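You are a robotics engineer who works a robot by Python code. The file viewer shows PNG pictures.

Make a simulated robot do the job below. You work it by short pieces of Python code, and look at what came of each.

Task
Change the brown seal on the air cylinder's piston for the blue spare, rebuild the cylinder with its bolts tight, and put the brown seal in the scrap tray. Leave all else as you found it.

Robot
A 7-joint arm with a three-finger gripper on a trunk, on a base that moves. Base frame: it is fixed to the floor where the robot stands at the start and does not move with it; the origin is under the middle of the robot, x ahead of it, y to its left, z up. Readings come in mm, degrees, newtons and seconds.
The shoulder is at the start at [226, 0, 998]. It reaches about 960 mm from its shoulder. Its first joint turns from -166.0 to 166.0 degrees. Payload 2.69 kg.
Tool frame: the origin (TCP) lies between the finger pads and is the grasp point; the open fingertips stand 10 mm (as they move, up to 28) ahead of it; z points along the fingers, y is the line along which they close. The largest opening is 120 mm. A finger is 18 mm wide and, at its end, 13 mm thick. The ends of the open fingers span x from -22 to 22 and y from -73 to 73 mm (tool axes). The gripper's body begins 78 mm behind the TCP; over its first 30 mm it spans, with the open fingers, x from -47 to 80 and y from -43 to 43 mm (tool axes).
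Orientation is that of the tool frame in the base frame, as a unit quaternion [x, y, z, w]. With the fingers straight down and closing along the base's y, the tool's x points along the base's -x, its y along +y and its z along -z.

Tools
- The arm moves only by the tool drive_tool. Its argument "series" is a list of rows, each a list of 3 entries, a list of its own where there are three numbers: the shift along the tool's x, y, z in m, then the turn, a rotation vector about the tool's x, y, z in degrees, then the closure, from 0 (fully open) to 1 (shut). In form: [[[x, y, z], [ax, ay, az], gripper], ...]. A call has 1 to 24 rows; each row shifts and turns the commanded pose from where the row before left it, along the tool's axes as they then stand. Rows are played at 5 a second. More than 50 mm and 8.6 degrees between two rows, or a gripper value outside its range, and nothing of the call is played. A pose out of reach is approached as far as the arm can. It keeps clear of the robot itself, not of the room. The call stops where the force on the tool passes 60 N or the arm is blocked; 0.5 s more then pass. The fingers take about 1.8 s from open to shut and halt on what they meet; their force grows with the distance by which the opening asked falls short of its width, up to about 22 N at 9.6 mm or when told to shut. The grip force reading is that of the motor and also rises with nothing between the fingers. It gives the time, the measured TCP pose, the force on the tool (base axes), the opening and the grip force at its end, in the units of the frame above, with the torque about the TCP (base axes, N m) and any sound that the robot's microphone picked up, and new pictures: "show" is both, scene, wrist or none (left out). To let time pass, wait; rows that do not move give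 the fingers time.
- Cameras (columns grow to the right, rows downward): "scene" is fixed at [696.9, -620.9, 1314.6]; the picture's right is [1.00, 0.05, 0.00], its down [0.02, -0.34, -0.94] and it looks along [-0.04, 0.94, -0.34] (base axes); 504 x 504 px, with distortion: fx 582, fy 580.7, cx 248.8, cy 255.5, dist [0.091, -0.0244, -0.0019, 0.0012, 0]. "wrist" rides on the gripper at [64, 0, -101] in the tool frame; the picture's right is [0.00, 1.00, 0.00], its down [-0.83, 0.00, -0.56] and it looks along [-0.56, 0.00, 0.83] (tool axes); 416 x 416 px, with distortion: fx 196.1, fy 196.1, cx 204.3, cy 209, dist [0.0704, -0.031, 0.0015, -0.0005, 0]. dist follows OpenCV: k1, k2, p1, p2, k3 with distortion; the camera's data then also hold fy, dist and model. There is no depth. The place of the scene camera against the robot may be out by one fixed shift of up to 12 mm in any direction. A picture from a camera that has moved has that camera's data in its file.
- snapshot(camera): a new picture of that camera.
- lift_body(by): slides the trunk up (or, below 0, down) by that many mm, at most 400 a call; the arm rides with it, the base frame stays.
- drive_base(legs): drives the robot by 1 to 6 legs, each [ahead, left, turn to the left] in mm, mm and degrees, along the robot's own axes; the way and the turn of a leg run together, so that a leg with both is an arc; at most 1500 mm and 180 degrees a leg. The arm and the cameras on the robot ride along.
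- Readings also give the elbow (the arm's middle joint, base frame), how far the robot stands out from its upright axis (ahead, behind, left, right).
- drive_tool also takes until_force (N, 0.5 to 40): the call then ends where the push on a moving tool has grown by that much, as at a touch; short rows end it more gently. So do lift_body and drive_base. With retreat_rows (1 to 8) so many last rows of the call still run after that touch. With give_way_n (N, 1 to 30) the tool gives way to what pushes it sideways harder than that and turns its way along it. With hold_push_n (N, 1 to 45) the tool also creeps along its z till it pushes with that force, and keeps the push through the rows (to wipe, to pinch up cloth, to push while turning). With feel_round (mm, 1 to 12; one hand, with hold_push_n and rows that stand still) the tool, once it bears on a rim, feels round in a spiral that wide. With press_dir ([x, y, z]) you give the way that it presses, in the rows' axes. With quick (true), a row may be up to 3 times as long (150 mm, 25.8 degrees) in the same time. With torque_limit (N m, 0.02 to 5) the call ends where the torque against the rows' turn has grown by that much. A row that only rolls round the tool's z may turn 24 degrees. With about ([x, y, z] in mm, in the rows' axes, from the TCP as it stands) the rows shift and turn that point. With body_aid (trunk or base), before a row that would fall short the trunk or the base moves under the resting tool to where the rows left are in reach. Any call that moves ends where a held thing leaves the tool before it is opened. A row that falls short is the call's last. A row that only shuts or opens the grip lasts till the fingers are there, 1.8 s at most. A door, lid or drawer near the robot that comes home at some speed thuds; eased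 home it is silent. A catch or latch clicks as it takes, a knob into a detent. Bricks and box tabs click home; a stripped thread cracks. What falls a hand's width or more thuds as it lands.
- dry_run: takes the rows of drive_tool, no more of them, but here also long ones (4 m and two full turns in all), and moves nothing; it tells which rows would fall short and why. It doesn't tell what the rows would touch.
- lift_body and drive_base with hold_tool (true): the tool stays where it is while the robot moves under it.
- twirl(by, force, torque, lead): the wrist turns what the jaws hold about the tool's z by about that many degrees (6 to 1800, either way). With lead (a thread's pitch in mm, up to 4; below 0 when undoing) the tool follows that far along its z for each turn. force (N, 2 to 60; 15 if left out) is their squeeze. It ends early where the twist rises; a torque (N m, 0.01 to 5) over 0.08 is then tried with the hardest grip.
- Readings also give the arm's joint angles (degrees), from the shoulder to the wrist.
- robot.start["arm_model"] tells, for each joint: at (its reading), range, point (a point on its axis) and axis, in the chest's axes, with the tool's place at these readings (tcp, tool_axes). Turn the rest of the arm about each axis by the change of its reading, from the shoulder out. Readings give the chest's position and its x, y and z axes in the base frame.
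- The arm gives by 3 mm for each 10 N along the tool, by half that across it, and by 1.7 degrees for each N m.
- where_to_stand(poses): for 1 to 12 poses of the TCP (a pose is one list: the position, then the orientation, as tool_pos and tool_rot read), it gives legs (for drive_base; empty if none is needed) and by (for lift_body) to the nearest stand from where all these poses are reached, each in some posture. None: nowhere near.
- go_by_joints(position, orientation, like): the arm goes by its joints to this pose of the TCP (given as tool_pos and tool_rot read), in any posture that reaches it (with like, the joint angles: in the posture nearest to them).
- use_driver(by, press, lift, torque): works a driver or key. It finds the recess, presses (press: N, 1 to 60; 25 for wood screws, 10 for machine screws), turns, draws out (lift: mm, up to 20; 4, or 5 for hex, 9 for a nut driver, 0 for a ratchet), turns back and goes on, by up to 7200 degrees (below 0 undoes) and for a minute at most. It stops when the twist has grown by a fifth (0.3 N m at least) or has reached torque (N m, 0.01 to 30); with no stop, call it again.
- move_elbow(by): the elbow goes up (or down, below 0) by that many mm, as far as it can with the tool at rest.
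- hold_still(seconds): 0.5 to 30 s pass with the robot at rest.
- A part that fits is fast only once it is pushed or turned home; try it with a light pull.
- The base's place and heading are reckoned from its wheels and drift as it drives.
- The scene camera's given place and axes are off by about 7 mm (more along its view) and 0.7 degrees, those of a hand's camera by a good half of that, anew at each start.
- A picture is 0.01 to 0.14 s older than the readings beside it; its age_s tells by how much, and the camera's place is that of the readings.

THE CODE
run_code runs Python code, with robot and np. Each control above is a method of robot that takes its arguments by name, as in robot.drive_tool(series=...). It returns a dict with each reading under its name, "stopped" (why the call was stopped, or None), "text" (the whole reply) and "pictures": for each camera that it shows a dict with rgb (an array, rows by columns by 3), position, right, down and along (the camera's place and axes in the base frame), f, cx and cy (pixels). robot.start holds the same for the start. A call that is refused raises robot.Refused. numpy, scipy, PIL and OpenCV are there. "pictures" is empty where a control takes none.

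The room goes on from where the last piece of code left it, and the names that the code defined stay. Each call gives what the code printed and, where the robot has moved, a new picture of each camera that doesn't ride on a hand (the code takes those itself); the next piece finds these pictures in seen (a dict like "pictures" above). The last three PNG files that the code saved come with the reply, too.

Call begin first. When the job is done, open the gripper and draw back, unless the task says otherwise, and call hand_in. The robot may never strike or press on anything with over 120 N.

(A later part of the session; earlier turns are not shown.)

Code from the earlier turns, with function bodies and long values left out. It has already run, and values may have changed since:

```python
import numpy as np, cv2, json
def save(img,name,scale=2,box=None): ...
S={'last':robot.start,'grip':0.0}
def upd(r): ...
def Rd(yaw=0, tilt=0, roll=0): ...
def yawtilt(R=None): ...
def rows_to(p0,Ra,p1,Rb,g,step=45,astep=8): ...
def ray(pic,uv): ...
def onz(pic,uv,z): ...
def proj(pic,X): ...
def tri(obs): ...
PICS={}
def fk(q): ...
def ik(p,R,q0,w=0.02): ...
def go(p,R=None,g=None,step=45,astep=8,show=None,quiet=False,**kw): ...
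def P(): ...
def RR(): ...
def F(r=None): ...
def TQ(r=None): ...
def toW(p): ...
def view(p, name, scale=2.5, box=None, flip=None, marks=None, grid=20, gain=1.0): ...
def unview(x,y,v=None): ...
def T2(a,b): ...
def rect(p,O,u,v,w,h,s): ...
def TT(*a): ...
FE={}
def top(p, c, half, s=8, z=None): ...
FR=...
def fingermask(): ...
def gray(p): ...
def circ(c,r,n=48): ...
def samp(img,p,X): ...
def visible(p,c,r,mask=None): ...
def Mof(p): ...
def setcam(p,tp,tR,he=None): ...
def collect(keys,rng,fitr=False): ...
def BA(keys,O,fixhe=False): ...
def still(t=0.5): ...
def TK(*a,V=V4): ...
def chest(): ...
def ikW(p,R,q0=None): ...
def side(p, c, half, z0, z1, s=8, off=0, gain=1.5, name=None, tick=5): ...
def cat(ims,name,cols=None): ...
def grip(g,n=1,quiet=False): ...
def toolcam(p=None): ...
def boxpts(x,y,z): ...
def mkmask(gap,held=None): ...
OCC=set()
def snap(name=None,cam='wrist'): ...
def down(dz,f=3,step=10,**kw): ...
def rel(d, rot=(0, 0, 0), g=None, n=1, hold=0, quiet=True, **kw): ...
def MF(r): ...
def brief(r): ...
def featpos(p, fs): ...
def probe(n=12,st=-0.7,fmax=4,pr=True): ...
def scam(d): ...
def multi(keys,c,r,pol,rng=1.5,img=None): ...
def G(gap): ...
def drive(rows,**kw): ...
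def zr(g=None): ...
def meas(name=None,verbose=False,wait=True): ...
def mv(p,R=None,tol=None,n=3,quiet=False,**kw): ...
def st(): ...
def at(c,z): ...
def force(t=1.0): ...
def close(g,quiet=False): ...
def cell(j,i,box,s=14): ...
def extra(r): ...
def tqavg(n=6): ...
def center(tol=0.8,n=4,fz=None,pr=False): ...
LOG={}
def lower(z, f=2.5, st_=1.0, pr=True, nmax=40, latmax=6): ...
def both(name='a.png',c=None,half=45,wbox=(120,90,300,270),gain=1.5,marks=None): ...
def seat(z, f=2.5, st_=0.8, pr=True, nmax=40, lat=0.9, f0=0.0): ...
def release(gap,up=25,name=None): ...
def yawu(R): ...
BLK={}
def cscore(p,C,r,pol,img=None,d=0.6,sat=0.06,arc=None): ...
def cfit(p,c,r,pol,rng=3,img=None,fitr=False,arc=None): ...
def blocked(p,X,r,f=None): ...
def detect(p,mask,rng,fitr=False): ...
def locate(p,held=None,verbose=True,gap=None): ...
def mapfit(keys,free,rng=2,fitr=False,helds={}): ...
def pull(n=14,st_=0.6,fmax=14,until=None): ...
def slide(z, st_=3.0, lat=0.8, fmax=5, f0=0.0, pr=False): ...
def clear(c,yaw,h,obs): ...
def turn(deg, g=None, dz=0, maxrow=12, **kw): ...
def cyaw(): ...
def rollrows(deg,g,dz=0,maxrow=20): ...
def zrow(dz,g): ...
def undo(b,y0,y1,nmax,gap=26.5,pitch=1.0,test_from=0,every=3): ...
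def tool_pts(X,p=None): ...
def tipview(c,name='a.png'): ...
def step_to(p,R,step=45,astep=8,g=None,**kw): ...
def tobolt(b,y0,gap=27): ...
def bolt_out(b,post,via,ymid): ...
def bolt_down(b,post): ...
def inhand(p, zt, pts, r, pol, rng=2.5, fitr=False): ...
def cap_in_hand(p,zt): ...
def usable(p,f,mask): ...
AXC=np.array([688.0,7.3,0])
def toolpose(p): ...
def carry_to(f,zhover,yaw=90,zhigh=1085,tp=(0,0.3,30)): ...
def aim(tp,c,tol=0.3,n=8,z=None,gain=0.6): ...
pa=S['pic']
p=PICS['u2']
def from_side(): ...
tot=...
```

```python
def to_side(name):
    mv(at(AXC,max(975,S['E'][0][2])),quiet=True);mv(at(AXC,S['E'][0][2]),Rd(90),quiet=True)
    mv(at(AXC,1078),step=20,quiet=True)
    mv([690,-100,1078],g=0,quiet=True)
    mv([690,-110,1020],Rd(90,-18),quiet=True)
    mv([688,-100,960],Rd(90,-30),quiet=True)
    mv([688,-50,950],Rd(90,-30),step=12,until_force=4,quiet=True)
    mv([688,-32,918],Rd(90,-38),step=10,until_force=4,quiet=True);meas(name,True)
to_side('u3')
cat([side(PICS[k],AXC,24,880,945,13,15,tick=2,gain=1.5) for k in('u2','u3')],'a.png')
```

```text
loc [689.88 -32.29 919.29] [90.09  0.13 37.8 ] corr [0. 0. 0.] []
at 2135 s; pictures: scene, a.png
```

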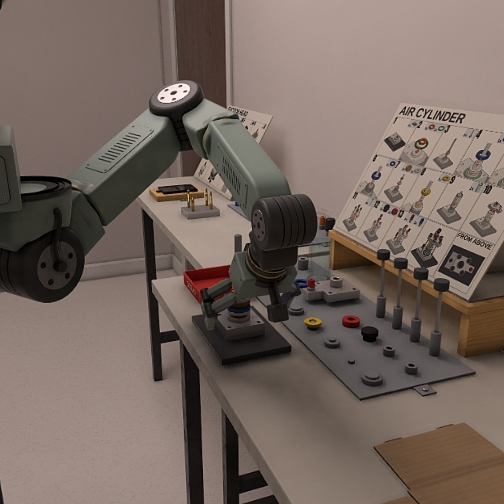

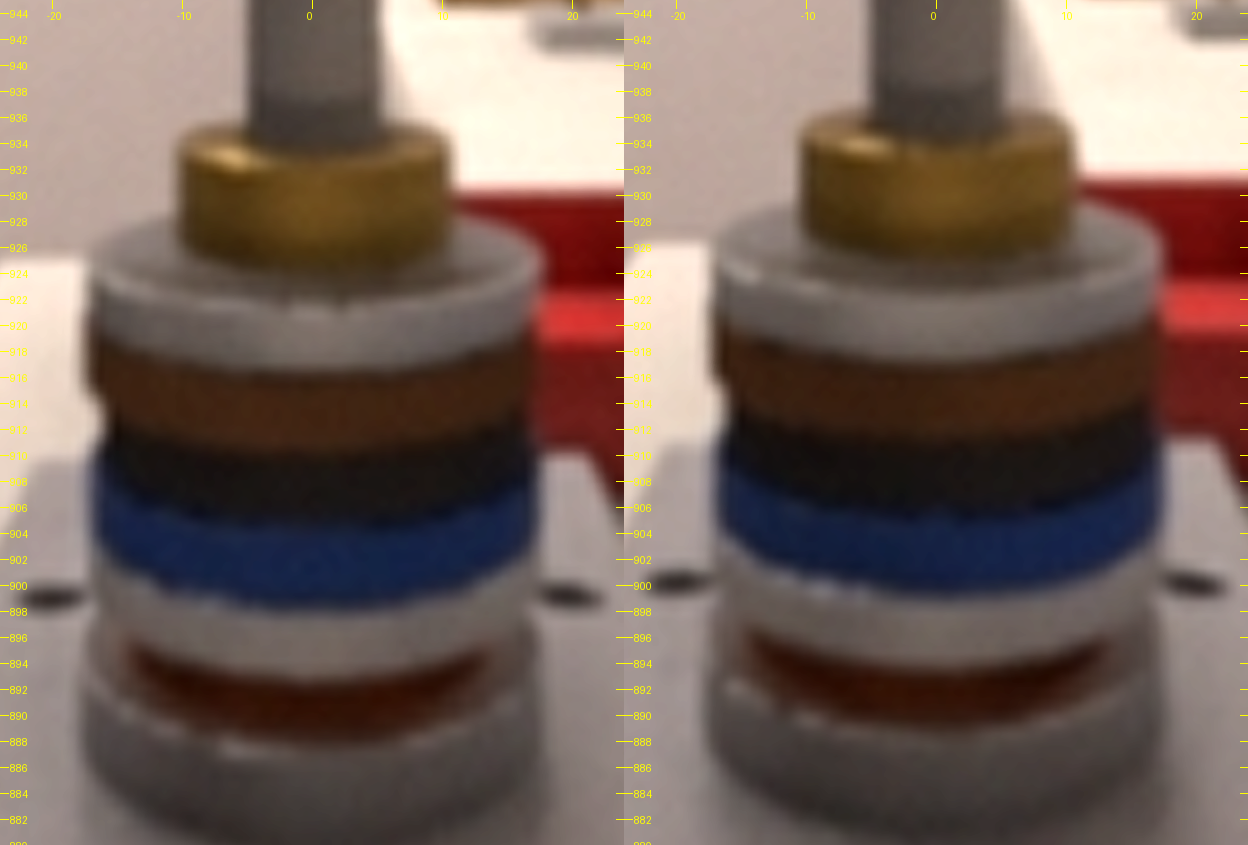

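```python
from_side()
mv(at(AXC,1080),Rd(90),g=G(32),tol=0.8,quiet=True)
mv(at(AXC,975),step=12,until_force=4,quiet=True)
mv(at(AXC,961),step=5,until_force=4,quiet=True);aim([0,0.4,30],AXC,z=958.6,tol=0.4)
close(1.0);S['held']=(12,22,36);meas('nut_grasp2');st()
ok=slide(S['E'][0][2]+12,st_=2,f0=-1.8,lat=0.7,fmax=3)
def wrench(n=5):
    a,t=tqavg(n);piv=np.array([0,0,888-S['E'][0][2]])/1000;nut=np.array([0,0,-0.030])
    return a,t-np.cross(piv,a),t-np.cross(nut,a)
print(wrench())
ang=0
for i in range(14):
    r=drive([[[0,0,0],[0.6,0,0],1.0]]+[zr()]*2,about=[0,0,82]);ang+=0.6
    a,ms,mn=wrench(4);print(round(ang,1),'F',a,'Msocket',np.round(ms*1000),'Mnut',np.round(mn*1000),r['finger_gap'],extra(r) or '')
    if abs(a[0])>1.5 or np.abs(ms).max()>0.09: break
meas();st();both(c=at(AXC,925),half=40,wbox=(130,100,290,260))
```

```text
aim err [-0.28  0.21] z 929.0 it 1 nf 3 [90.31 -0.11  0.13]
t 2153.5 P [688.4   8.5 958.4] ypr [90.4 -0.1  0.2] F [ 0.6 -0.1  0.2] T [ 0.01 -0.01  0.03] gap 22.7 gf 21.7 elb [ 522.  323. 1123.] j [-70, 102, 66, 133, 65, 99, 22]  
t 2154.0 E [688.22   7.44 959.12] [90.31 -0.1   0.13] F [ 0.3 -0.2 -0.1] T [ 0.    0.01 -0.01] gap 22.7 gf 22.1 elb [ 522.  321. 1122.] j7 22.5 j6 99.2
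worst [-0.63  0.19  0.42] t 2159.9 E [688.5    7.49 971.11] [90.3  -0.15  0.14] F [ 0.  -0.1 -1.8] T [-0.03  0.04 -0.01] gap 22.7 gf 22.0 elb [ 520.  320. 1127.] j7 22.7 j6 100.1
(array([-0.28,  0.19, -1.98]), array([-0.02, -0.01, -0.02]), array([-0.01,  0.  , -0.02]))
0.6 F [-1.46  0.2  -2.14] Msocket [ 12. -17.  -2.] Mnut [22. 61. -2.] 22.7 
1.2 F [-0.8  -0.16 -2.04] Msocket [24. -8. -5.] Mnut [16. 34. -5.] 22.7 
1.8 F [-1.51  0.13 -2.17] Msocket [-3. -4.  0.] Mnut [ 4. 76.  0.] 22.7 
t 2167.9 E [686.16   7.36 970.54] [90.21  1.72 -0.11] F [-1.4 -0.1 -2.2] T [0.04 0.1  0.03] gap 22.7 gf 21.5 elb [ 516.  322. 1126.] j7 22.2 j6 99.3
at 2168 s; pictures: scene, a.png
```

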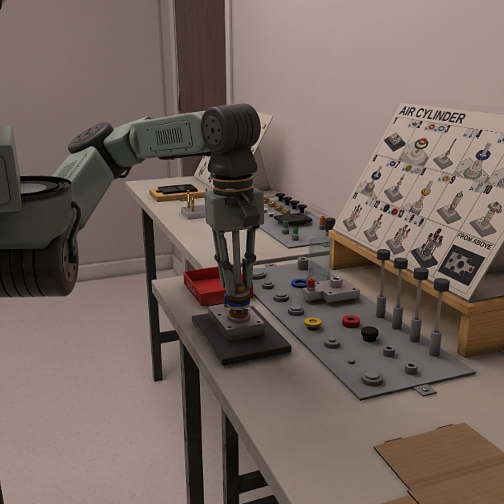

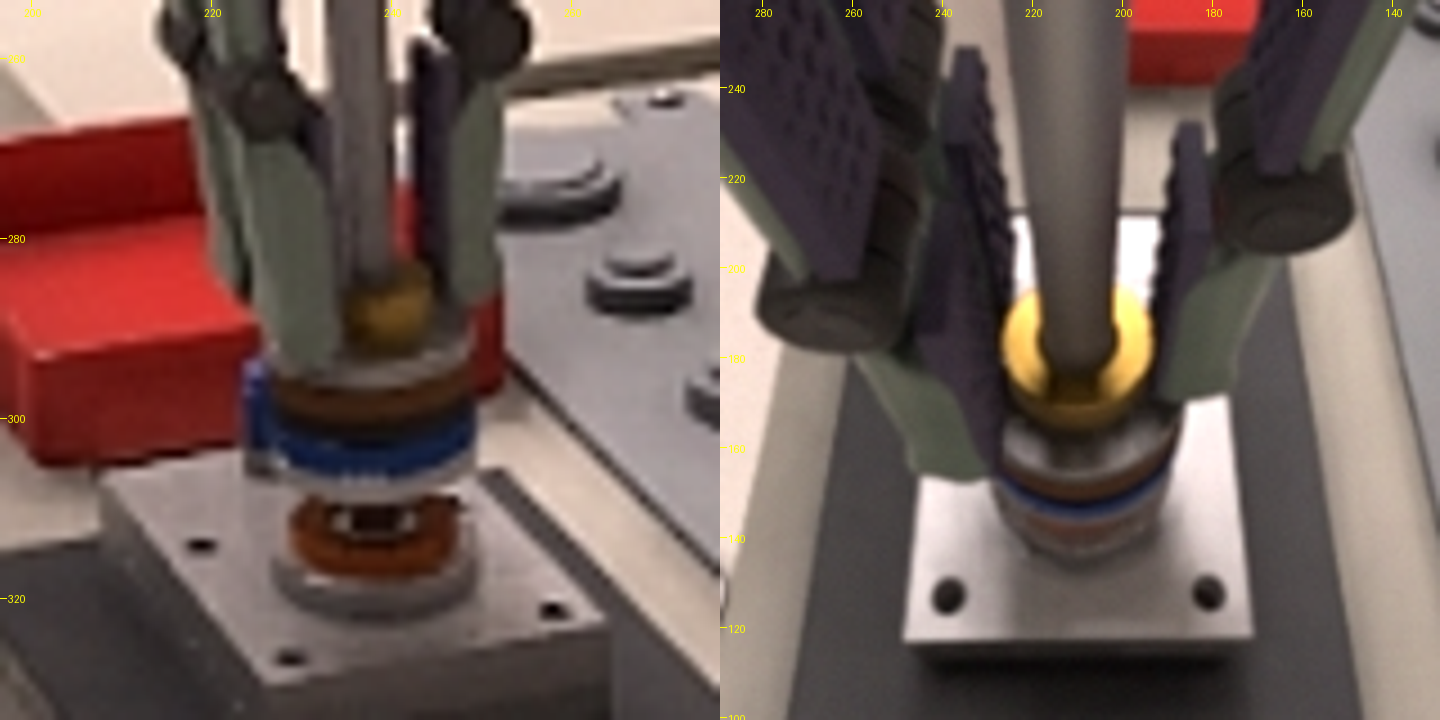

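```python
for i in range(26):
    if mn[1]>0.035:
        r=rel([-0.3,0,0],hold=2);what='shift'
    else:
        r=drive([[[0,0,0],[0.5,0,0],1.0]]+[zr()]*2,about=[0,0,82]);ang+=0.5;what='tilt'
    a,ms,mn=wrench(4);print(what,round(ang,1),'F',a,'Ms',np.round(ms*1000),'Mn',np.round(mn*1000),r['finger_gap'],extra(r) or '')
    if a[0]>2.5 or abs(ms[1])>0.16 or ang>8: break
meas();st();both(c=at(AXC,925),half=40,wbox=(130,100,290,260))
```

```text
shift 1.8 F [-1.55  0.37 -2.47] Ms [-24.   3.   8.] Mn [-5. 84.  8.] 22.7 
shift 1.8 F [-1.02  0.13 -1.76] Ms [  3. -28.   8.] Mn [ 9. 26.  8.] 22.7 
tilt 2.3 F [ 0.01  0.01 -1.7 ] Ms [  1. -14.   8.] Mn [  2. -14.   8.] 22.7 
tilt 2.8 F [ 0.05  0.18 -1.69] Ms [-15. -15.  -3.] Mn [ -5. -18.  -3.] 22.7 
tilt 3.3 F [ 0.06  0.13 -2.  ] Ms [-18. -19.   8.] Mn [-11. -22.   8.] 22.7 
tilt 3.8 F [ 0.51 -0.14 -1.92] Ms [6. 3. 5.] Mn [ -1. -23.   5.] 22.7 
tilt 4.3 F [ 0.74  0.72 -2.05] Ms [11. -9. -8.] Mn [ 49. -48.  -8.] 22.7 
tilt 4.8 F [ 0.89  0.92 -2.16] Ms [ 3. 10. 12.] Mn [ 51. -37.  12.] 22.7 
tilt 5.3 F [ 0.03 -0.07 -1.98] Ms [-1. -8. -0.] Mn [-5. -9. -0.] 22.7 
tilt 5.8 F [ 0.38 -0.37 -1.74] Ms [ 23.  46. -10.] Mn [  3.  26. -10.] 22.7 
tilt 6.3 F [ 0.66 -0.6  -2.  ] Ms [ 10.   0. -12.] Mn [-21. -34. -12.] 22.7 
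tilt 6.8 F [ 1.86 -0.4  -2.17] Ms [21. 36.  5.] Mn [  0. -61.   5.] 22.7 
tilt 7.3 F [ 0.21  0.09 -2.16] Ms [-15.  12.  -8.] Mn [-10.   1.  -8.] 22.7 
tilt 7.8 F [ 1.62 -0.75 -0.32] Ms [23. 22. -0.] Mn [-16. -63.  -0.] 22.7 
tilt 8.3 F [ 2.91  0.76 -0.11] Ms [-17.  61.  -2.] Mn [ 23. -92.  -2.] 22.7 
t 2196.9 E [675.95   7.53 970.29] [90.24  8.41  0.08] F [ 3.   0.8 -0.2] T [ 0.02 -0.14 -0.04] gap 22.7 gf 21.9 elb [ 498.  331. 1124.] j7 19.9 j6 96.9
at 2197 s; pictures: scene, a.png
```

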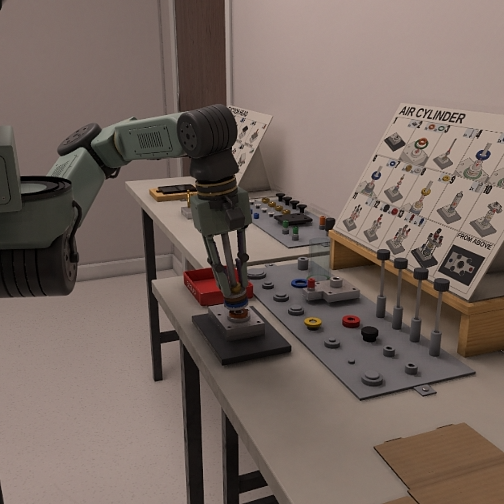

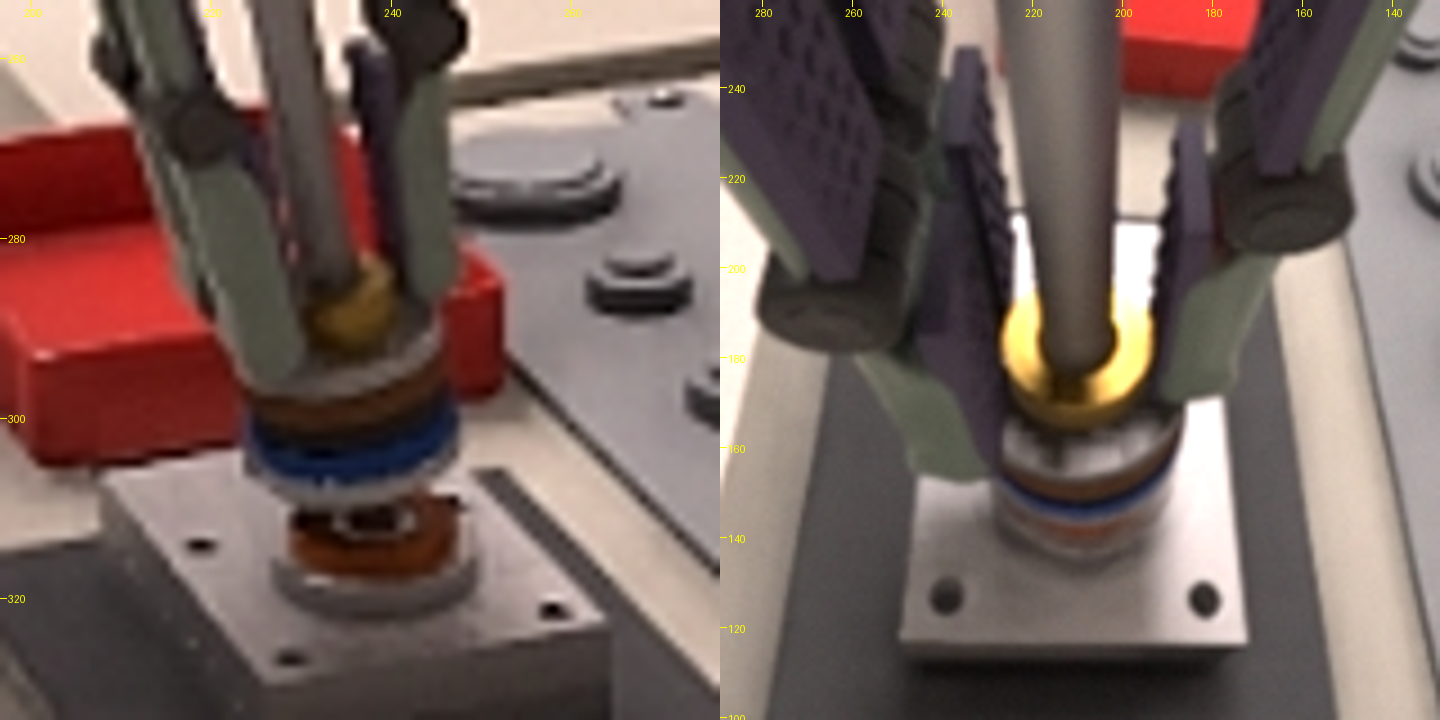

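```python
for i in range(10):
    r=drive([[[0,0,0],[0.4,0,0],1.0]]+[zr()]*2,about=[0,0,70 if mn[1]<-0.04 else 82]);ang+=0.4
    a,ms,mn=wrench(4);print(round(ang,1),'F',a,'Ms',np.round(ms*1000),'Mn',np.round(mn*1000),r['finger_gap'],extra(r) or '')
    if abs(ms[1])>0.15 or a[0]>5 or ang>11.5: break
popped=False
for i in range(8):
    r=drive([[[0,0,-0.0006],[0,0,0],1.0]]+[zr()]*3);ex=extra(r)
    a,ms,mn=wrench(2);print('pull',P(),'F',a,'Ms',np.round(ms*1000),'Mn',np.round(mn*1000),r['finger_gap'],ex or '')
    if ex: popped=True;break
    if a[2]<-11 or r['finger_gap']<21: break
meas();st();both(c=at(AXC,925),half=40,wbox=(130,100,290,260))
```

```text
8.7 F [ 2.74 -0.7   0.12] Ms [ -8. 115.  -5.] Mn [-45. -28.  -5.] 22.7 
9.1 F [ 0.9  -0.17  0.07] Ms [ 6. 86. -2.] Mn [-3. 39. -2.] 22.7 
9.5 F [ 1.69 -0.16  0.06] Ms [-13. 123. -17.] Mn [-21.  34. -17.] 22.7 
9.9 F [1.82 1.57 0.3 ] Ms [-58. 119.   2.] Mn [24. 24.  2.] 22.7 
10.3 F [ 2.11 -0.47  0.25] Ms [ 14. 154. -18.] Mn [-11.  44. -18.] 22.7 
pull [672.39   8.55 970.3 ] F [ 1.88 -0.18  0.75] Ms [-15. 135. -40.] Mn [-25.  37. -40.] 22.7 
pull [673.47   8.53 971.3 ] F [ 3.65 -0.77 -1.71] Ms [  8. 221.  -5.] Mn [-32.  30.  -5.] 22.7 
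pull [673.38   8.57 971.4 ] F [ 3.18 -0.25 -1.46] Ms [-14. 167. -15.] Mn [-27.   1. -15.] 22.7 
pull [673.38   8.57 971.5 ] F [ 2.44 -0.62 -1.21] Ms [22. 94. 10.] Mn [-11. -34.  10.] 22.7 
pull [674.29   7.64 971.  ] F [ 1.23 -0.3  -4.81] Ms [ 23. 161.   5.] Mn [ 7. 97.  5.] 22.7 
pull [673.79   7.75 971.3 ] F [ 2.69 -0.15 -5.38] Ms [-26. 156. -30.] Mn [-34.  16. -30.] 22.7 
pull [671.71   7.97 973.1 ] F [ 1.91 -0.11 -1.24] Ms [-20.  50. -10.] Mn [-26. -50. -10.] 22.7 
pull [672.98   7.11 972.8 ] F [ 1.14  0.83 -2.21] Ms [13. 16.  5.] Mn [ 56. -44.   5.] 22.7 
t 2219.0 E [672.33   7.21 973.4 ] [90.29 10.5  -0.04] F [ 1.1  1.  -2.1] T [ 0.08 -0.04  0.  ] gap 22.7 gf 21.6 elb [ 489.  335. 1122.] j7 19.3 j6 96.5
at 2219 s; pictures: scene, a.png
```

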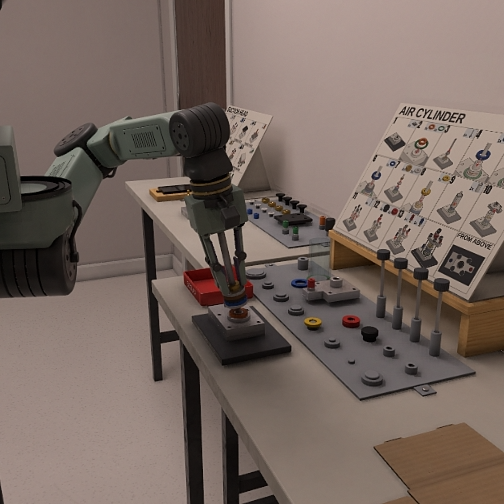

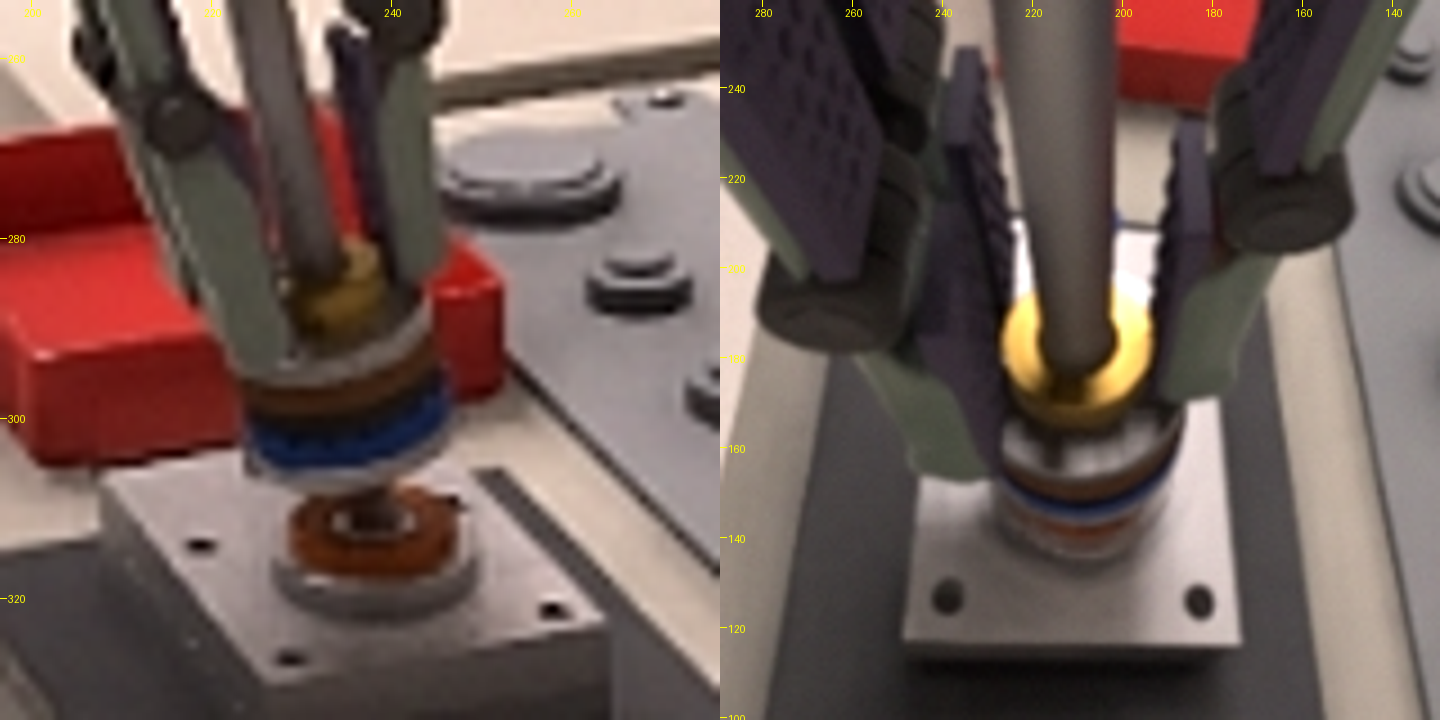

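```python
r=drive([[[0,0,0],[-1.0,0,0],1.0]]*5+[zr()]*2,about=[0,0,80]);ang-=5
print(center(tol=0.8,pr=True))
for i in range(6):
    r=drive([[[0,0,0.001],[0,0,0],1.0]]+[zr()]*3);f=MF(r);print(P(),f)
    if np.hypot(*f[:2])>1.5:center(n=2)
    if f[2]>1.5:break
meas();st();a,ms,mn=wrench(4)
for i in range(24):
    if mn[1]>0.06:
        r=rel([-0.3,0,0],hold=2);what='shift'
    else:
        r=drive([[[0,0,0],[0.4,0,0],1.0]]+[zr()]*2,about=[0,0,66 if mn[1]<-0.05 else 78]);ang+=0.4;what='tilt'
    a,ms,mn=wrench(3);print(what,round(ang,1),'F',a,'Ms',np.round(ms*1000),'Mn',np.round(mn*1000),r['finger_gap'],extra(r) or '')
    if abs(ms[1])>0.33 or a[0]>7 or ang>12 or extra(r): break
meas();st()
```

```text
c [ 0.24  0.1  -2.03] [-0.03  0.03  0.02]
[ 0.24  0.1  -2.03]
[677.63   9.37 973.2 ] [-0.13 -0.08 -1.7 ]
[678.91   9.05 973.1 ] [-0.47  0.2  -2.01]
[679.75   7.71 971.4 ] [ 0.29 -0.19 -1.82]
[679.3    7.69 971.2 ] [-0.09 -0.22 -1.97]
[679.45   6.75 970.3 ] [-0.18 -0.12 -1.84]
[680.42   8.52 971.1 ] [-1.41  0.08 -1.66]
t 2227.3 E [680.33   7.37 969.64] [90.16  5.28  0.1 ] F [-1.6  0.1 -1.4] T [-0.01  0.11  0.  ] gap 22.7 gf 21.9 elb [ 508.  327. 1125.] j7 21.0 j6 97.9
shift 5.3 F [-1.45 -0.18 -1.44] Ms [ 11.   2. -10.] Mn [  2.  77. -10.] 22.7 
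shift 5.3 F [-1.53 -0.03 -1.73] Ms [-16.  20. -10.] Mn [-17.  99. -10.] 22.7 
shift 5.3 F [ 0.84 -0.2  -1.8 ] Ms [ 21.  12. -13.] Mn [ 11. -31. -13.] 22.7 
tilt 5.7 F [ 2.62 -0.19 -2.37] Ms [-1. 80. 20.] Mn [-11. -56.  20.] 22.7 
tilt 6.1 F [ 3.24  0.87 -0.46] Ms [-40.  81.   7.] Mn [  5. -86.   7.] 22.7 
tilt 6.5 F [ 2.83 -0.05 -0.14] Ms [-12.  64.   3.] Mn [-15. -82.   3.] 22.7 
tilt 6.9 F [0.98 0.14 0.48] Ms [-24.  86. -23.] Mn [-17.  35. -23.] 22.7 
tilt 7.3 F [ 2.61 -0.22  0.04] Ms [-40. 144.  -3.] Mn [-52.   9.  -3.] 22.7 
tilt 7.7 F [ 3.32  1.5  -0.14] Ms [-60. 172.   7.] Mn [18.  1.  7.] 22.7 
tilt 8.1 F [3.06 0.99 0.3 ] Ms [-19. 191.  -7.] Mn [32. 33. -7.] 22.7 
tilt 8.5 F [ 4.84  0.62 -0.32] Ms [-12. 288.   0.] Mn [19. 39.  0.] 22.7 
tilt 8.9 F [ 2.79 -0.69  0.16] Ms [ 19. 243. -20.] Mn [-16.  99. -20.] 22.7 
shift 8.9 F [ 3.22 -0.21  0.31] Ms [-31. 251. -27.] Mn [-42.  85. -27.] 22.7 
shift 8.9 F [ 5.04  0.09 -0.57] Ms [-21. 251. -10.] Mn [-16. -10. -10.] 22.7 
tilt 9.3 F [ 3.65 -1.19  0.27] Ms [ 24. 246.  -3.] Mn [-37.  57.  -3.] 22.7 
tilt 9.7 F [ 5.96  0.14 -0.01] Ms [ -8. 358.  17.] Mn [-1. 50. 17.] 22.7 
t 2255.1 E [674.21   7.9  969.46] [90.3   9.81 -0.17] F [ 5.9 -0.2  0.3] T [ 0.01 -0.1  -0.02] gap 22.7 gf 22.1 elb [ 490.  336. 1122.] j7 19.6 j6 96.3
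at 2255 s; pictures: scene
```

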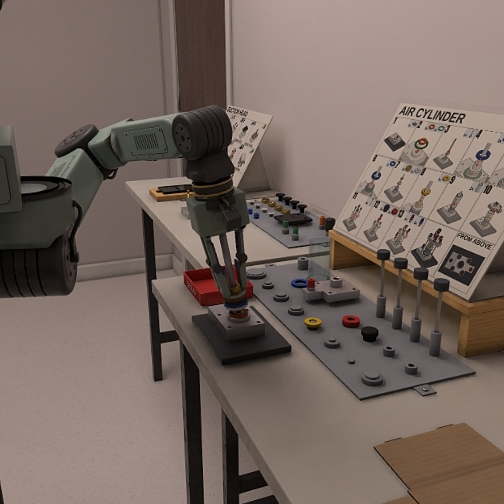

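```python
for i in range(7):
    r=drive([[[0,0,-0.001],[0.12,0,0],1.0]]+[zr()]*2,about=[0,0,75]);ex=extra(r);ang+=0.12
    a=MF(r);t=TQ();print('pull',P(),'F',a,'Ms',np.round((t-np.cross([0,0,-0.082],a))*1000),r['finger_gap'],ex or '')
    if ex: popped=True;break
    if a[2]<-11.5 or r['finger_gap']<21 or a[0]>9: break
meas();st();both(c=at(AXC,925),half=40,wbox=(130,100,290,260))
```

```text
pull [673.83   8.6  969.2 ] F [5.13 0.85 0.56] Ms [-34. 351.  30.] 22.7 
pull [673.51   8.62 969.2 ] F [ 6.32  0.09 -2.17] Ms [ -7. 366.  20.] 22.7 
pull [673.42   8.66 969.3 ] F [ 7.02 -0.27 -4.9 ] Ms [ 33. 397. -10.] 22.7 
pull [673.61   7.82 969.4 ] F [ 6.94  0.13 -7.63] Ms [ 11. 441.  10.] 22.7 
pull [672.38   8.78 975.6 ] F [3.77 0.01 0.49] Ms [ 23. 212. -20.] 22.7 ['heard: pop']
t 2259.1 E [672.49   7.83 974.01] [90.43 10.2  -0.12] F [ 3.6  0.3 -0.1] T [ 0.05 -0.12 -0.01] gap 22.7 gf 21.7 elb [ 491.  336. 1126.] j7 19.3 j6 96.5
at 2259 s; pictures: scene, a.png
```

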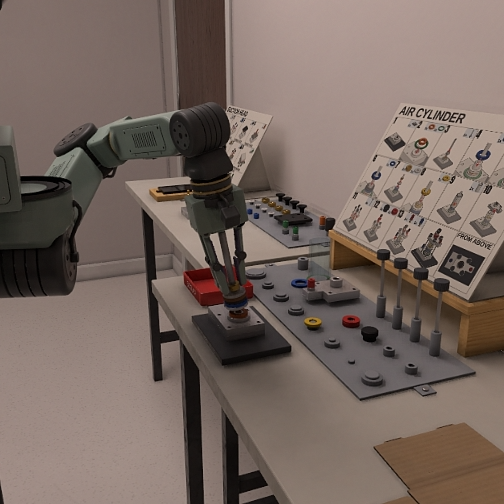

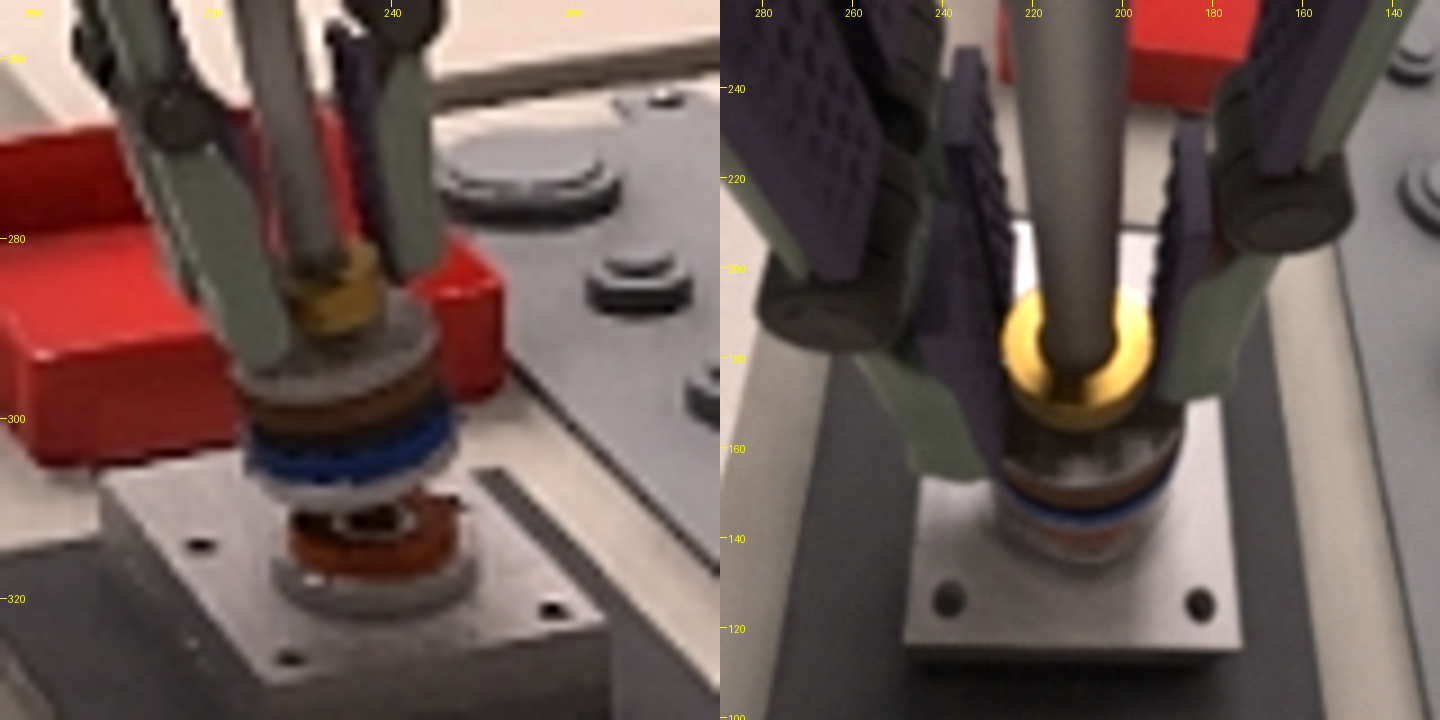

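```python
for i in range(10):
    r=drive([[[0,0,0],[-1.02,0,0],1.0]]+[zr()]*3,about=[0,0,82]);a=MF(r);print(np.round(yawtilt(),1),P(),a,extra(r) or '')
    if np.hypot(*a[:2])>2.5 and i>1: center(n=2)
print(center(pr=True));meas();st()
mv(at(AXC,S['E'][0][2])+[0.3,0,0],Rd(90),step=1,quiet=False)
print(center(pr=True));meas()
both(c=at(AXC,915),half=35,wbox=(130,100,290,260))
```

```text
[90.2  9.6 -0.1] [672.66   8.66 975.9 ] [3.6  0.4  0.52] 
[90.1  8.5 -0.3] [673.91   8.02 973.5 ] [ 2.14 -0.19  0.24] 
[90.1  7.4 -0.1] [674.46   7.03 973.5 ] [ 2.14 -0.11 -0.7 ] 
[90.   6.4 -0.1] [676.28   7.99 974.1 ] [ 0.93  0.31 -0.27] 
[90.   5.2 -0.3] [676.61   8.5  974.  ] [ 0.48 -0.38 -0.1 ] 
[90.2  4.3 -0. ] [680.11   7.02 974.2 ] [ 0.91 -0.17 -0.83] 
[90.1  3.1 -0.1] [679.82   6.6  975.5 ] [-0.02  0.03 -0.18] 
[90.1  2.1 -0.3] [682.54   8.92 974.5 ] [ 0.69  0.   -0.54] 
[90.2  1.1 -0.2] [684.49   7.87 974.7 ] [ 0.66 -0.3  -0.06] 
[90.2  0.1  0.1] [685.02   7.32 974.2 ] [ 0.38  0.22 -0.13] 
  c [ 0.56 -0.06 -0.14] [-0.01 -0.02  0.02]
[ 0.56 -0.06 -0.14]
t 2269.5 E [686.38   7.52 974.79] [90.18  0.05  0.03] F [ 0.1 -0.4  0.1] T [-0.04 -0.02 -0.02] gap 22.7 gf 21.5 elb [ 519.  321. 1129.] j7 22.6 j6 100.2
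t 2270.6 E [687.72   7.07 974.57] [90.16  0.09  0.08] F [-0.3  0.3 -0.4] T [ 0.02  0.   -0.03] gap 22.7 gf 21.9 elb [ 521.  319. 1131.] j7 22.7 j6 100.2
  c [-0.27 -0.03 -0.11] [0.01 0.02 0.03]
[-0.27 -0.03 -0.11]
at 2272 s; pictures: scene, a.png
```

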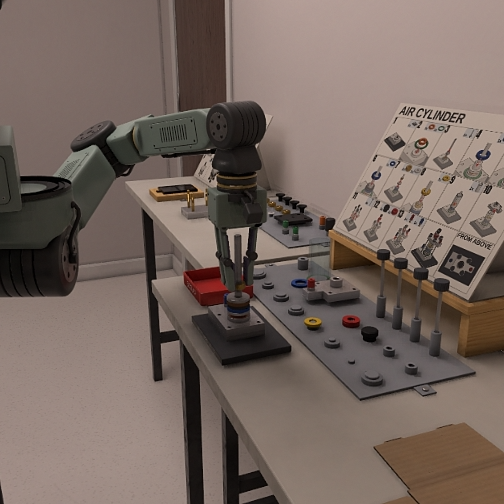

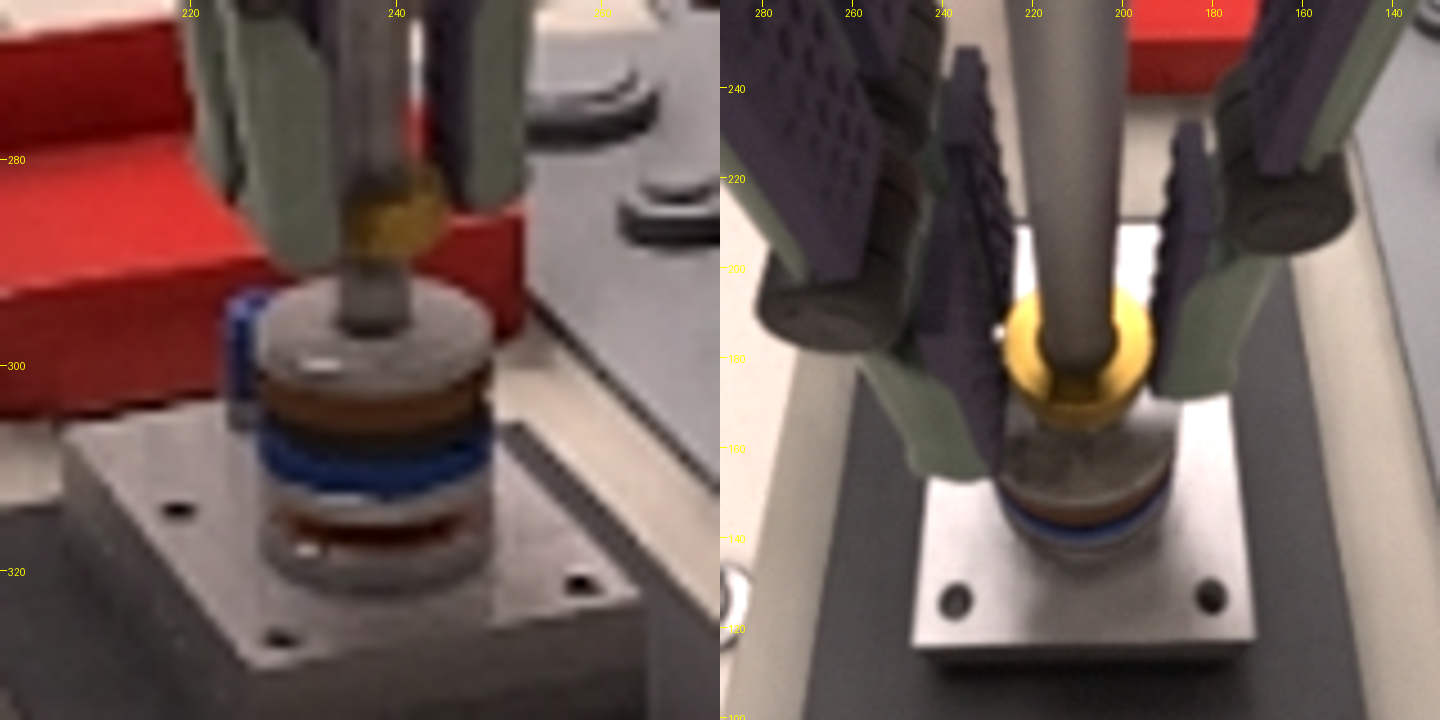

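```python
S['Rt']=Rd(90)
ok=slide(1076,st_=4,lat=0.6,fmax=1.5,f0=-0.25)
if ok:
    del BLK['nut']
    carry_to('G',896,tp=(0,0.35,36))
    f=seat(880,f=2,st_=1.0,f0=-0.25)
    both(c=at(FE['G'],865),half=30,wbox=(130,100,290,260))
```

```text
worst [-0.5  -0.52 -0.35] t 2296.1 E [ 688.35    7.56 1075.61] [90.2   0.01  0.11] F [ 0.3 -0.1 -0.3] T [ 0.    0.01 -0.03] gap 22.7 gf 21.6 elb [ 522.  304. 1178.] j7 24.6 j6 108.2
aim err [-0.12 -0.15] z 859.3 it 7 nf 4 [90.21  0.34 -0.16]
   cmd [ 821.16 -143.17  894.31] z 894.9 F [ 0.38 -0.2  -0.34] 
   cmd [ 821.16 -143.17  893.31] z 894.0 F [-0.   -0.16  0.1 ] 
   cmd [ 821.16 -143.17  892.31] z 892.2 F [ 0.08 -0.1   0.39] 
   cmd [ 821.16 -143.17  891.31] z 891.0 F [-0.16 -0.4  -0.34] 
   cmd [ 821.16 -143.17  890.31] z 890.5 F [ 0.07  0.14 -0.23] 
   cmd [ 821.16 -143.17  889.31] z 890.1 F [-0.22 -0.24 -0.21] 
   cmd [ 821.16 -143.17  888.31] z 888.8 F [-0.29  0.13 -0.56] 
   cmd [ 821.16 -143.17  887.31] z 887.7 F [-0.38 -0.44 -0.21] 
   cmd [ 821.16 -143.17  886.31] z 886.7 F [ 0.21 -0.31 -0.47] 
   cmd [ 821.16 -143.17  885.31] z 886.5 F [ 0.56 -0.    2.68] 
   cmd [ 821.16 -143.17  885.31] z 886.5 F [0.22 0.26 2.55] 
t 2323.7 E [ 821.73 -143.43  886.61] [90.22  0.32 -0.13] F [ 1.  -0.2  2.6] T [ 0.    0.03 -0.02] gap 22.7 gf 21.6 elb [ 669.  186. 1130.] j7 18.8 j6 86.5
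at 2324 s; pictures: scene, a.png
```

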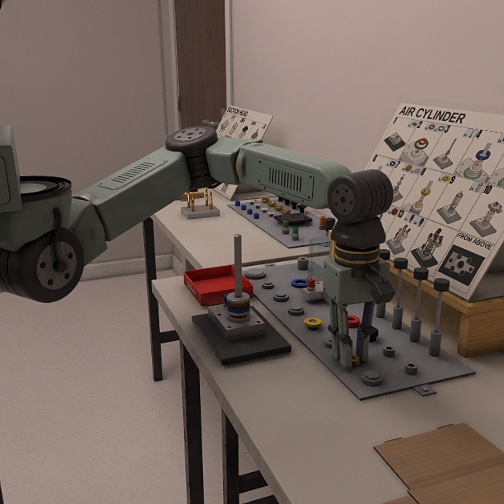

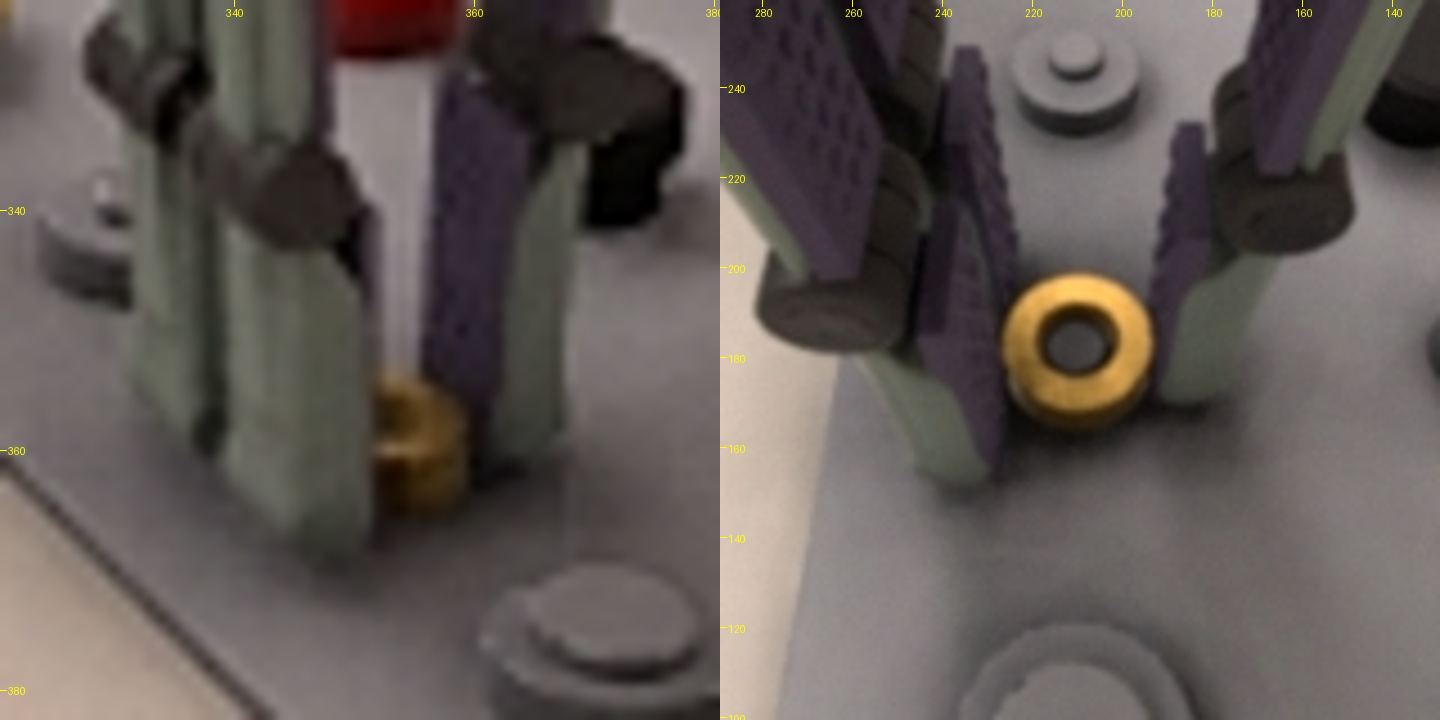

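```python
print(release(34,30,'nut')[0]);BLK['nut']=(FE['G'],12,850,861)
mv([800,-120,1000],Rd(90),quiet=True)
def tcp_for(X,R,tp): return np.array(X,float)-R.apply(tp)
for th in(22,28):
  for y in(20,35,50,65,80,90):
    R=Rd(y,-th);out=[];q=None
    for z in(914,960,1000,1042):
        q,e,pts=ikW(tcp_for(at(AXC,z),R,[6,0,34.3]),R,q);out.append((round(float(e),1),int(q[1]),int(q[3]),int(q[5])))
    print(th,y,out)
```

```text
[ 821.55 -143.48  886.66]
22 20 [(18.3, 99, 144, 102), (0.0, 101, 144, 104), (0.0, 104, 139, 107), (0.0, 107, 134, 109)]
22 35 [(7.9, 104, 144, 102), (0.0, 106, 142, 105), (0.0, 108, 137, 108), (0.0, 111, 132, 111)]
22 50 [(0.0, 109, 143, 102), (0.0, 111, 139, 105), (0.0, 113, 135, 109), (0.0, 115, 130, 112)]
22 65 [(0.0, 112, 139, 102), (0.0, 114, 135, 106), (0.0, 116, 131, 109), (0.0, 119, 126, 112)]
22 80 [(0.0, 115, 135, 102), (0.0, 117, 132, 106), (0.0, 119, 128, 110), (4.2, 121, 123, 112)]
22 90 [(0.0, 117, 133, 101), (0.0, 119, 129, 105), (0.0, 121, 125, 109), (11.5, 121, 122, 112)]
28 20 [(38.2, 100, 144, 103), (17.5, 101, 144, 107), (0.0, 102, 144, 109), (0.0, 105, 138, 112)]
28 35 [(23.8, 107, 144, 104), (4.4, 107, 144, 107), (0.0, 109, 141, 110), (0.0, 112, 136, 112)]
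28 50 [(4.2, 112, 144, 103), (0.0, 114, 141, 106), (0.0, 115, 137, 110), (0.0, 118, 132, 112)]
28 65 [(0.0, 116, 140, 103), (0.0, 118, 137, 107), (0.0, 119, 133, 111), (6.8, 121, 129, 112)]
28 80 [(0.0, 119, 135, 103), (0.0, 121, 132, 107), (0.0, 121, 128, 112), (24.5, 121, 126, 112)]
28 90 [(0.0, 121, 132, 103), (0.0, 121, 129, 108), (5.8, 121, 126, 112), (33.1, 121, 124, 112)]
at 2332 s; pictures: scene
```

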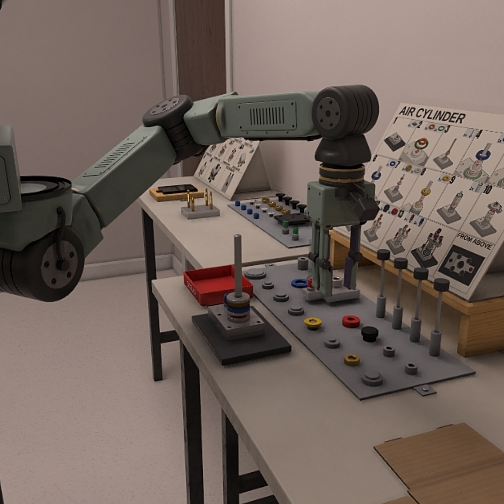

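```python
GP=np.array([6,0,34.3])
def mvp(X,R,tp=GP,**kw): return mv(tcp_for(X,R,tp),R,**kw)
def aim3(tp,X,tol=0.3,n=10,gain=0.6):
    X=np.array(X,float)
    for i in range(n):
        e=X-tool_pts(tp)
        if np.abs(e).max()<tol: break
        rel(e*(0.9 if np.linalg.norm(e)>1.5 else gain));meas()
    print('aim3 err',tool_pts(tp)-X,'it',i,'nf',S['pic']['nf'],np.round(yawtilt(S['E'][1]),2))
def usable(p,f,mask):
    r,pol=FR[f]
    if f in OCC or not visible(p,FE[f],r-1.5,mask): return False
    dv=FE[f]-p['position'];dist=np.linalg.norm(dv)
    if -dv[2]/dist<0.45 or dist>350 or r*196/dist<1.9: return False
    return not blocked(p,FE[f],r,f)
RT=Rd(60,-22)
mv([760,-90,1075],Rd(70,-5),g=G(52),quiet=True)
mvp([700,-20,1045],RT,quiet=True)
mvp(at(AXC,1045),RT)
mvp(at(AXC,960),RT,step=12,until_force=3)
mvp(at(AXC,930),RT,step=6,until_force=3)
aim3(GP,at(AXC,928));locate(S['pic'])
both(c=at(AXC,960),half=60,wbox=(110,100,310,300),marks=[circ(at(AXC,922.7),19.3),circ(at(AXC,917.7),19.4)])
```

```text
t 2335.8 E [ 683.83    1.72 1078.76] [60.04 10.79 19.36] F [0.1 0.  0.2] T [0.01 0.02 0.01] gap 51.9 gf 0.0 elb [ 544.  264. 1216.] j7 46.4 j6 115.3
t 2340.0 E [683.6    2.12 995.  ] [60.02 10.46 18.99] F [0.  0.1 0.1] T [ 0.    0.01 -0.04] gap 51.9 gf 0.0 elb [ 556.  277. 1184.] j7 41.6 j6 108.4
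t 2342.1 E [685.19   0.37 963.01] [60.06 10.95 18.82] F [-0.2  0.2 -0.3] T [-0.01  0.    0.04] gap 51.9 gf 0.1 elb [ 559.  281. 1172.] j7 39.4 j6 105.6
aim3 err [ 0.1  -0.25 -0.23] it 2 nf 4 [60.06 10.93 18.78]
loc [684.36   0.83 961.82] [60.06 10.93 18.78] corr [-0.03 -1.41 -0.64] [('F', 0.14), ('hbNR', 0.05), ('hbNL', 0.1), ('hbFR', 0.29)]
at 2344 s; pictures: scene, a.png
```

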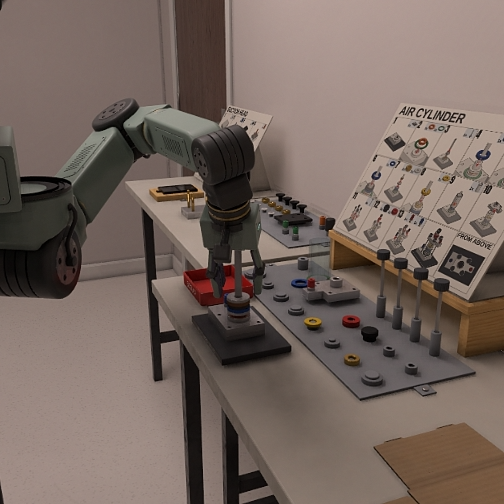

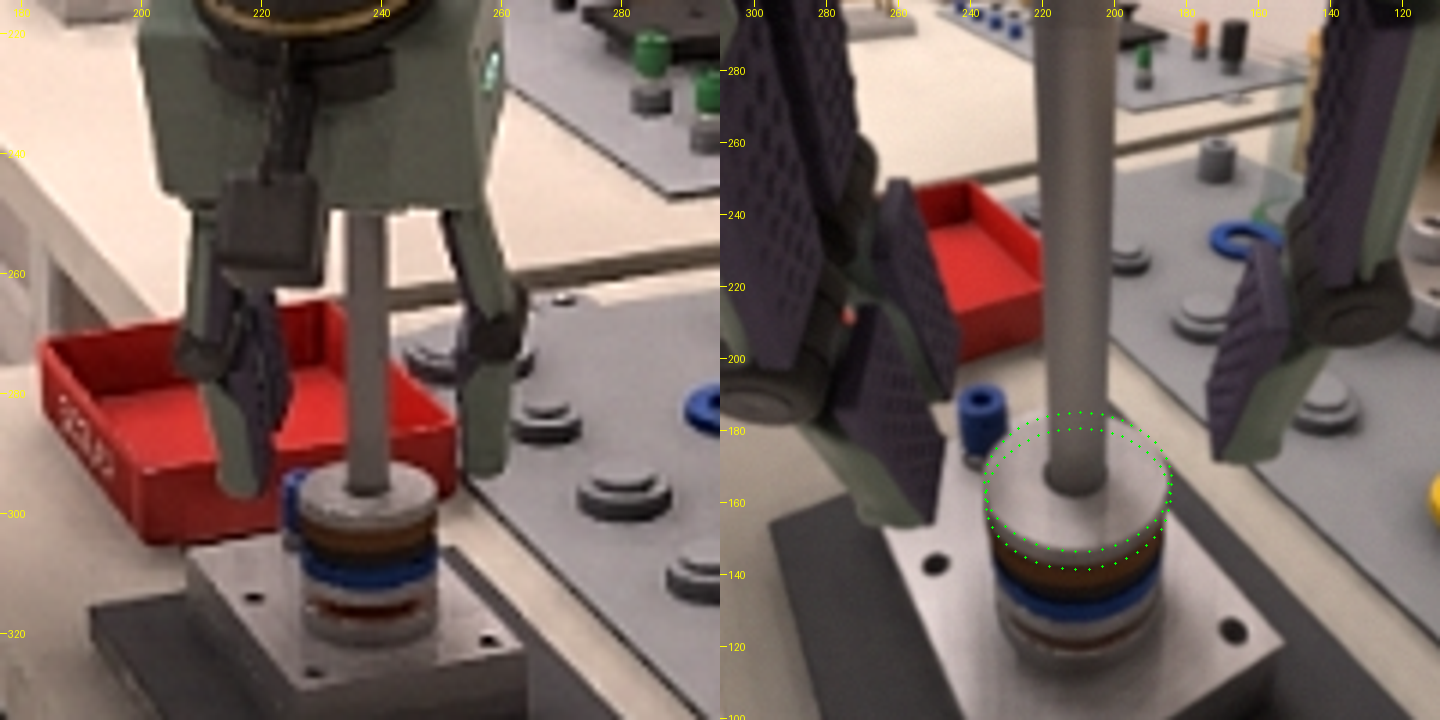

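```python
close(G(46))
for i in range(6):
    r=rel([0,0,-1.4],hold=3);f=MF(r)
    if np.linalg.norm(f)>1.5: print('touch',f);break
meas();aim3(GP,at(AXC,919.1),tol=0.3);print(MF(S['last']))
both('a.png',c=at(AXC,915),half=30,wbox=(140,110,280,250),marks=[circ(at(AXC,922.7),19.3)])
close(G(41.5));close(1.0);S['held']=(21,22,45)
meas('plate_grasp',True);LOG['plate']=dict(pick=tool_pts(GP));print(LOG['plate'])
for i in range(5):
    r=rel([0,0,1.0],hold=4);f=MF(r);print('  ',P(),f,TQ(),r['finger_gap'],extra(r) or '')
    if f[2]<-1.4:break
meas();st();both('b.png',c=at(AXC,915),half=30,wbox=(140,110,280,250))
```

```text
t 2345.5 P [684.1   3.8 962.8] ypr [60.  11.  18.8] F [-0.1 -0.1  0.4] T [ 0.02 -0.01  0.01] gap 45.9 gf 0.0 elb [ 561.  280. 1174.] j [-61, 110, 67, 140, 74, 106, 39]  
aim3 err [ 0.23 -0.09 -0.02] it 1 nf 3 [60.04 10.96 18.81]
[ 0.23  0.18 -0.09]
t 2353.9 P [685.5   2.2 953. ] ypr [60.  11.  18.8] F [-0.  -0.1 -0.1] T [-0.01  0.05 -0.02] gap 41.1 gf 0.0 elb [ 561.  280. 1171.] j [-61, 110, 68, 141, 75, 105, 39]  
t 2356.1 P [681.2  -0.1 957. ] ypr [60.  10.7 18.6] F [ 2.  -5.8  6.9] T [-0.23 -0.08 -0.02] gap 11.9 gf 21.9 elb [ 559.  282. 1171.] j [-61, 110, 67, 140, 74, 105, 39]  
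loc [682.05  -1.14 958.23] [59.95 10.74 18.57] corr [0.37 0.26 1.07] [('F', 0.18), ('hbNR', 0.08), ('hbFR', 0.14)]
{'pick': array([685.65,   4.96, 924.14])}
   [682.39   0.62 959.4 ] [ 0.83 -6.86  4.37] [-0.37 -0.06 -0.07] 11.9 
   [682.17   0.6  959.4 ] [ 2.78 -6.14  1.65] [-0.34 -0.14 -0.05] 11.9 
   [682.24   0.79 959.8 ] [ 2.56 -6.12 -2.58] [-0.42 -0.18 -0.07] 11.9 
t 2360.4 E [682.16  -0.59 958.92] [59.92 10.64 18.17] F [ 3.  -5.9 -2.9] T [-0.37 -0.19 -0.07] gap 11.9 gf 22.0 elb [ 560.  282. 1171.] j7 39.2 j6 105.1
at 2360 s; pictures: scene, a.png, b.png
```

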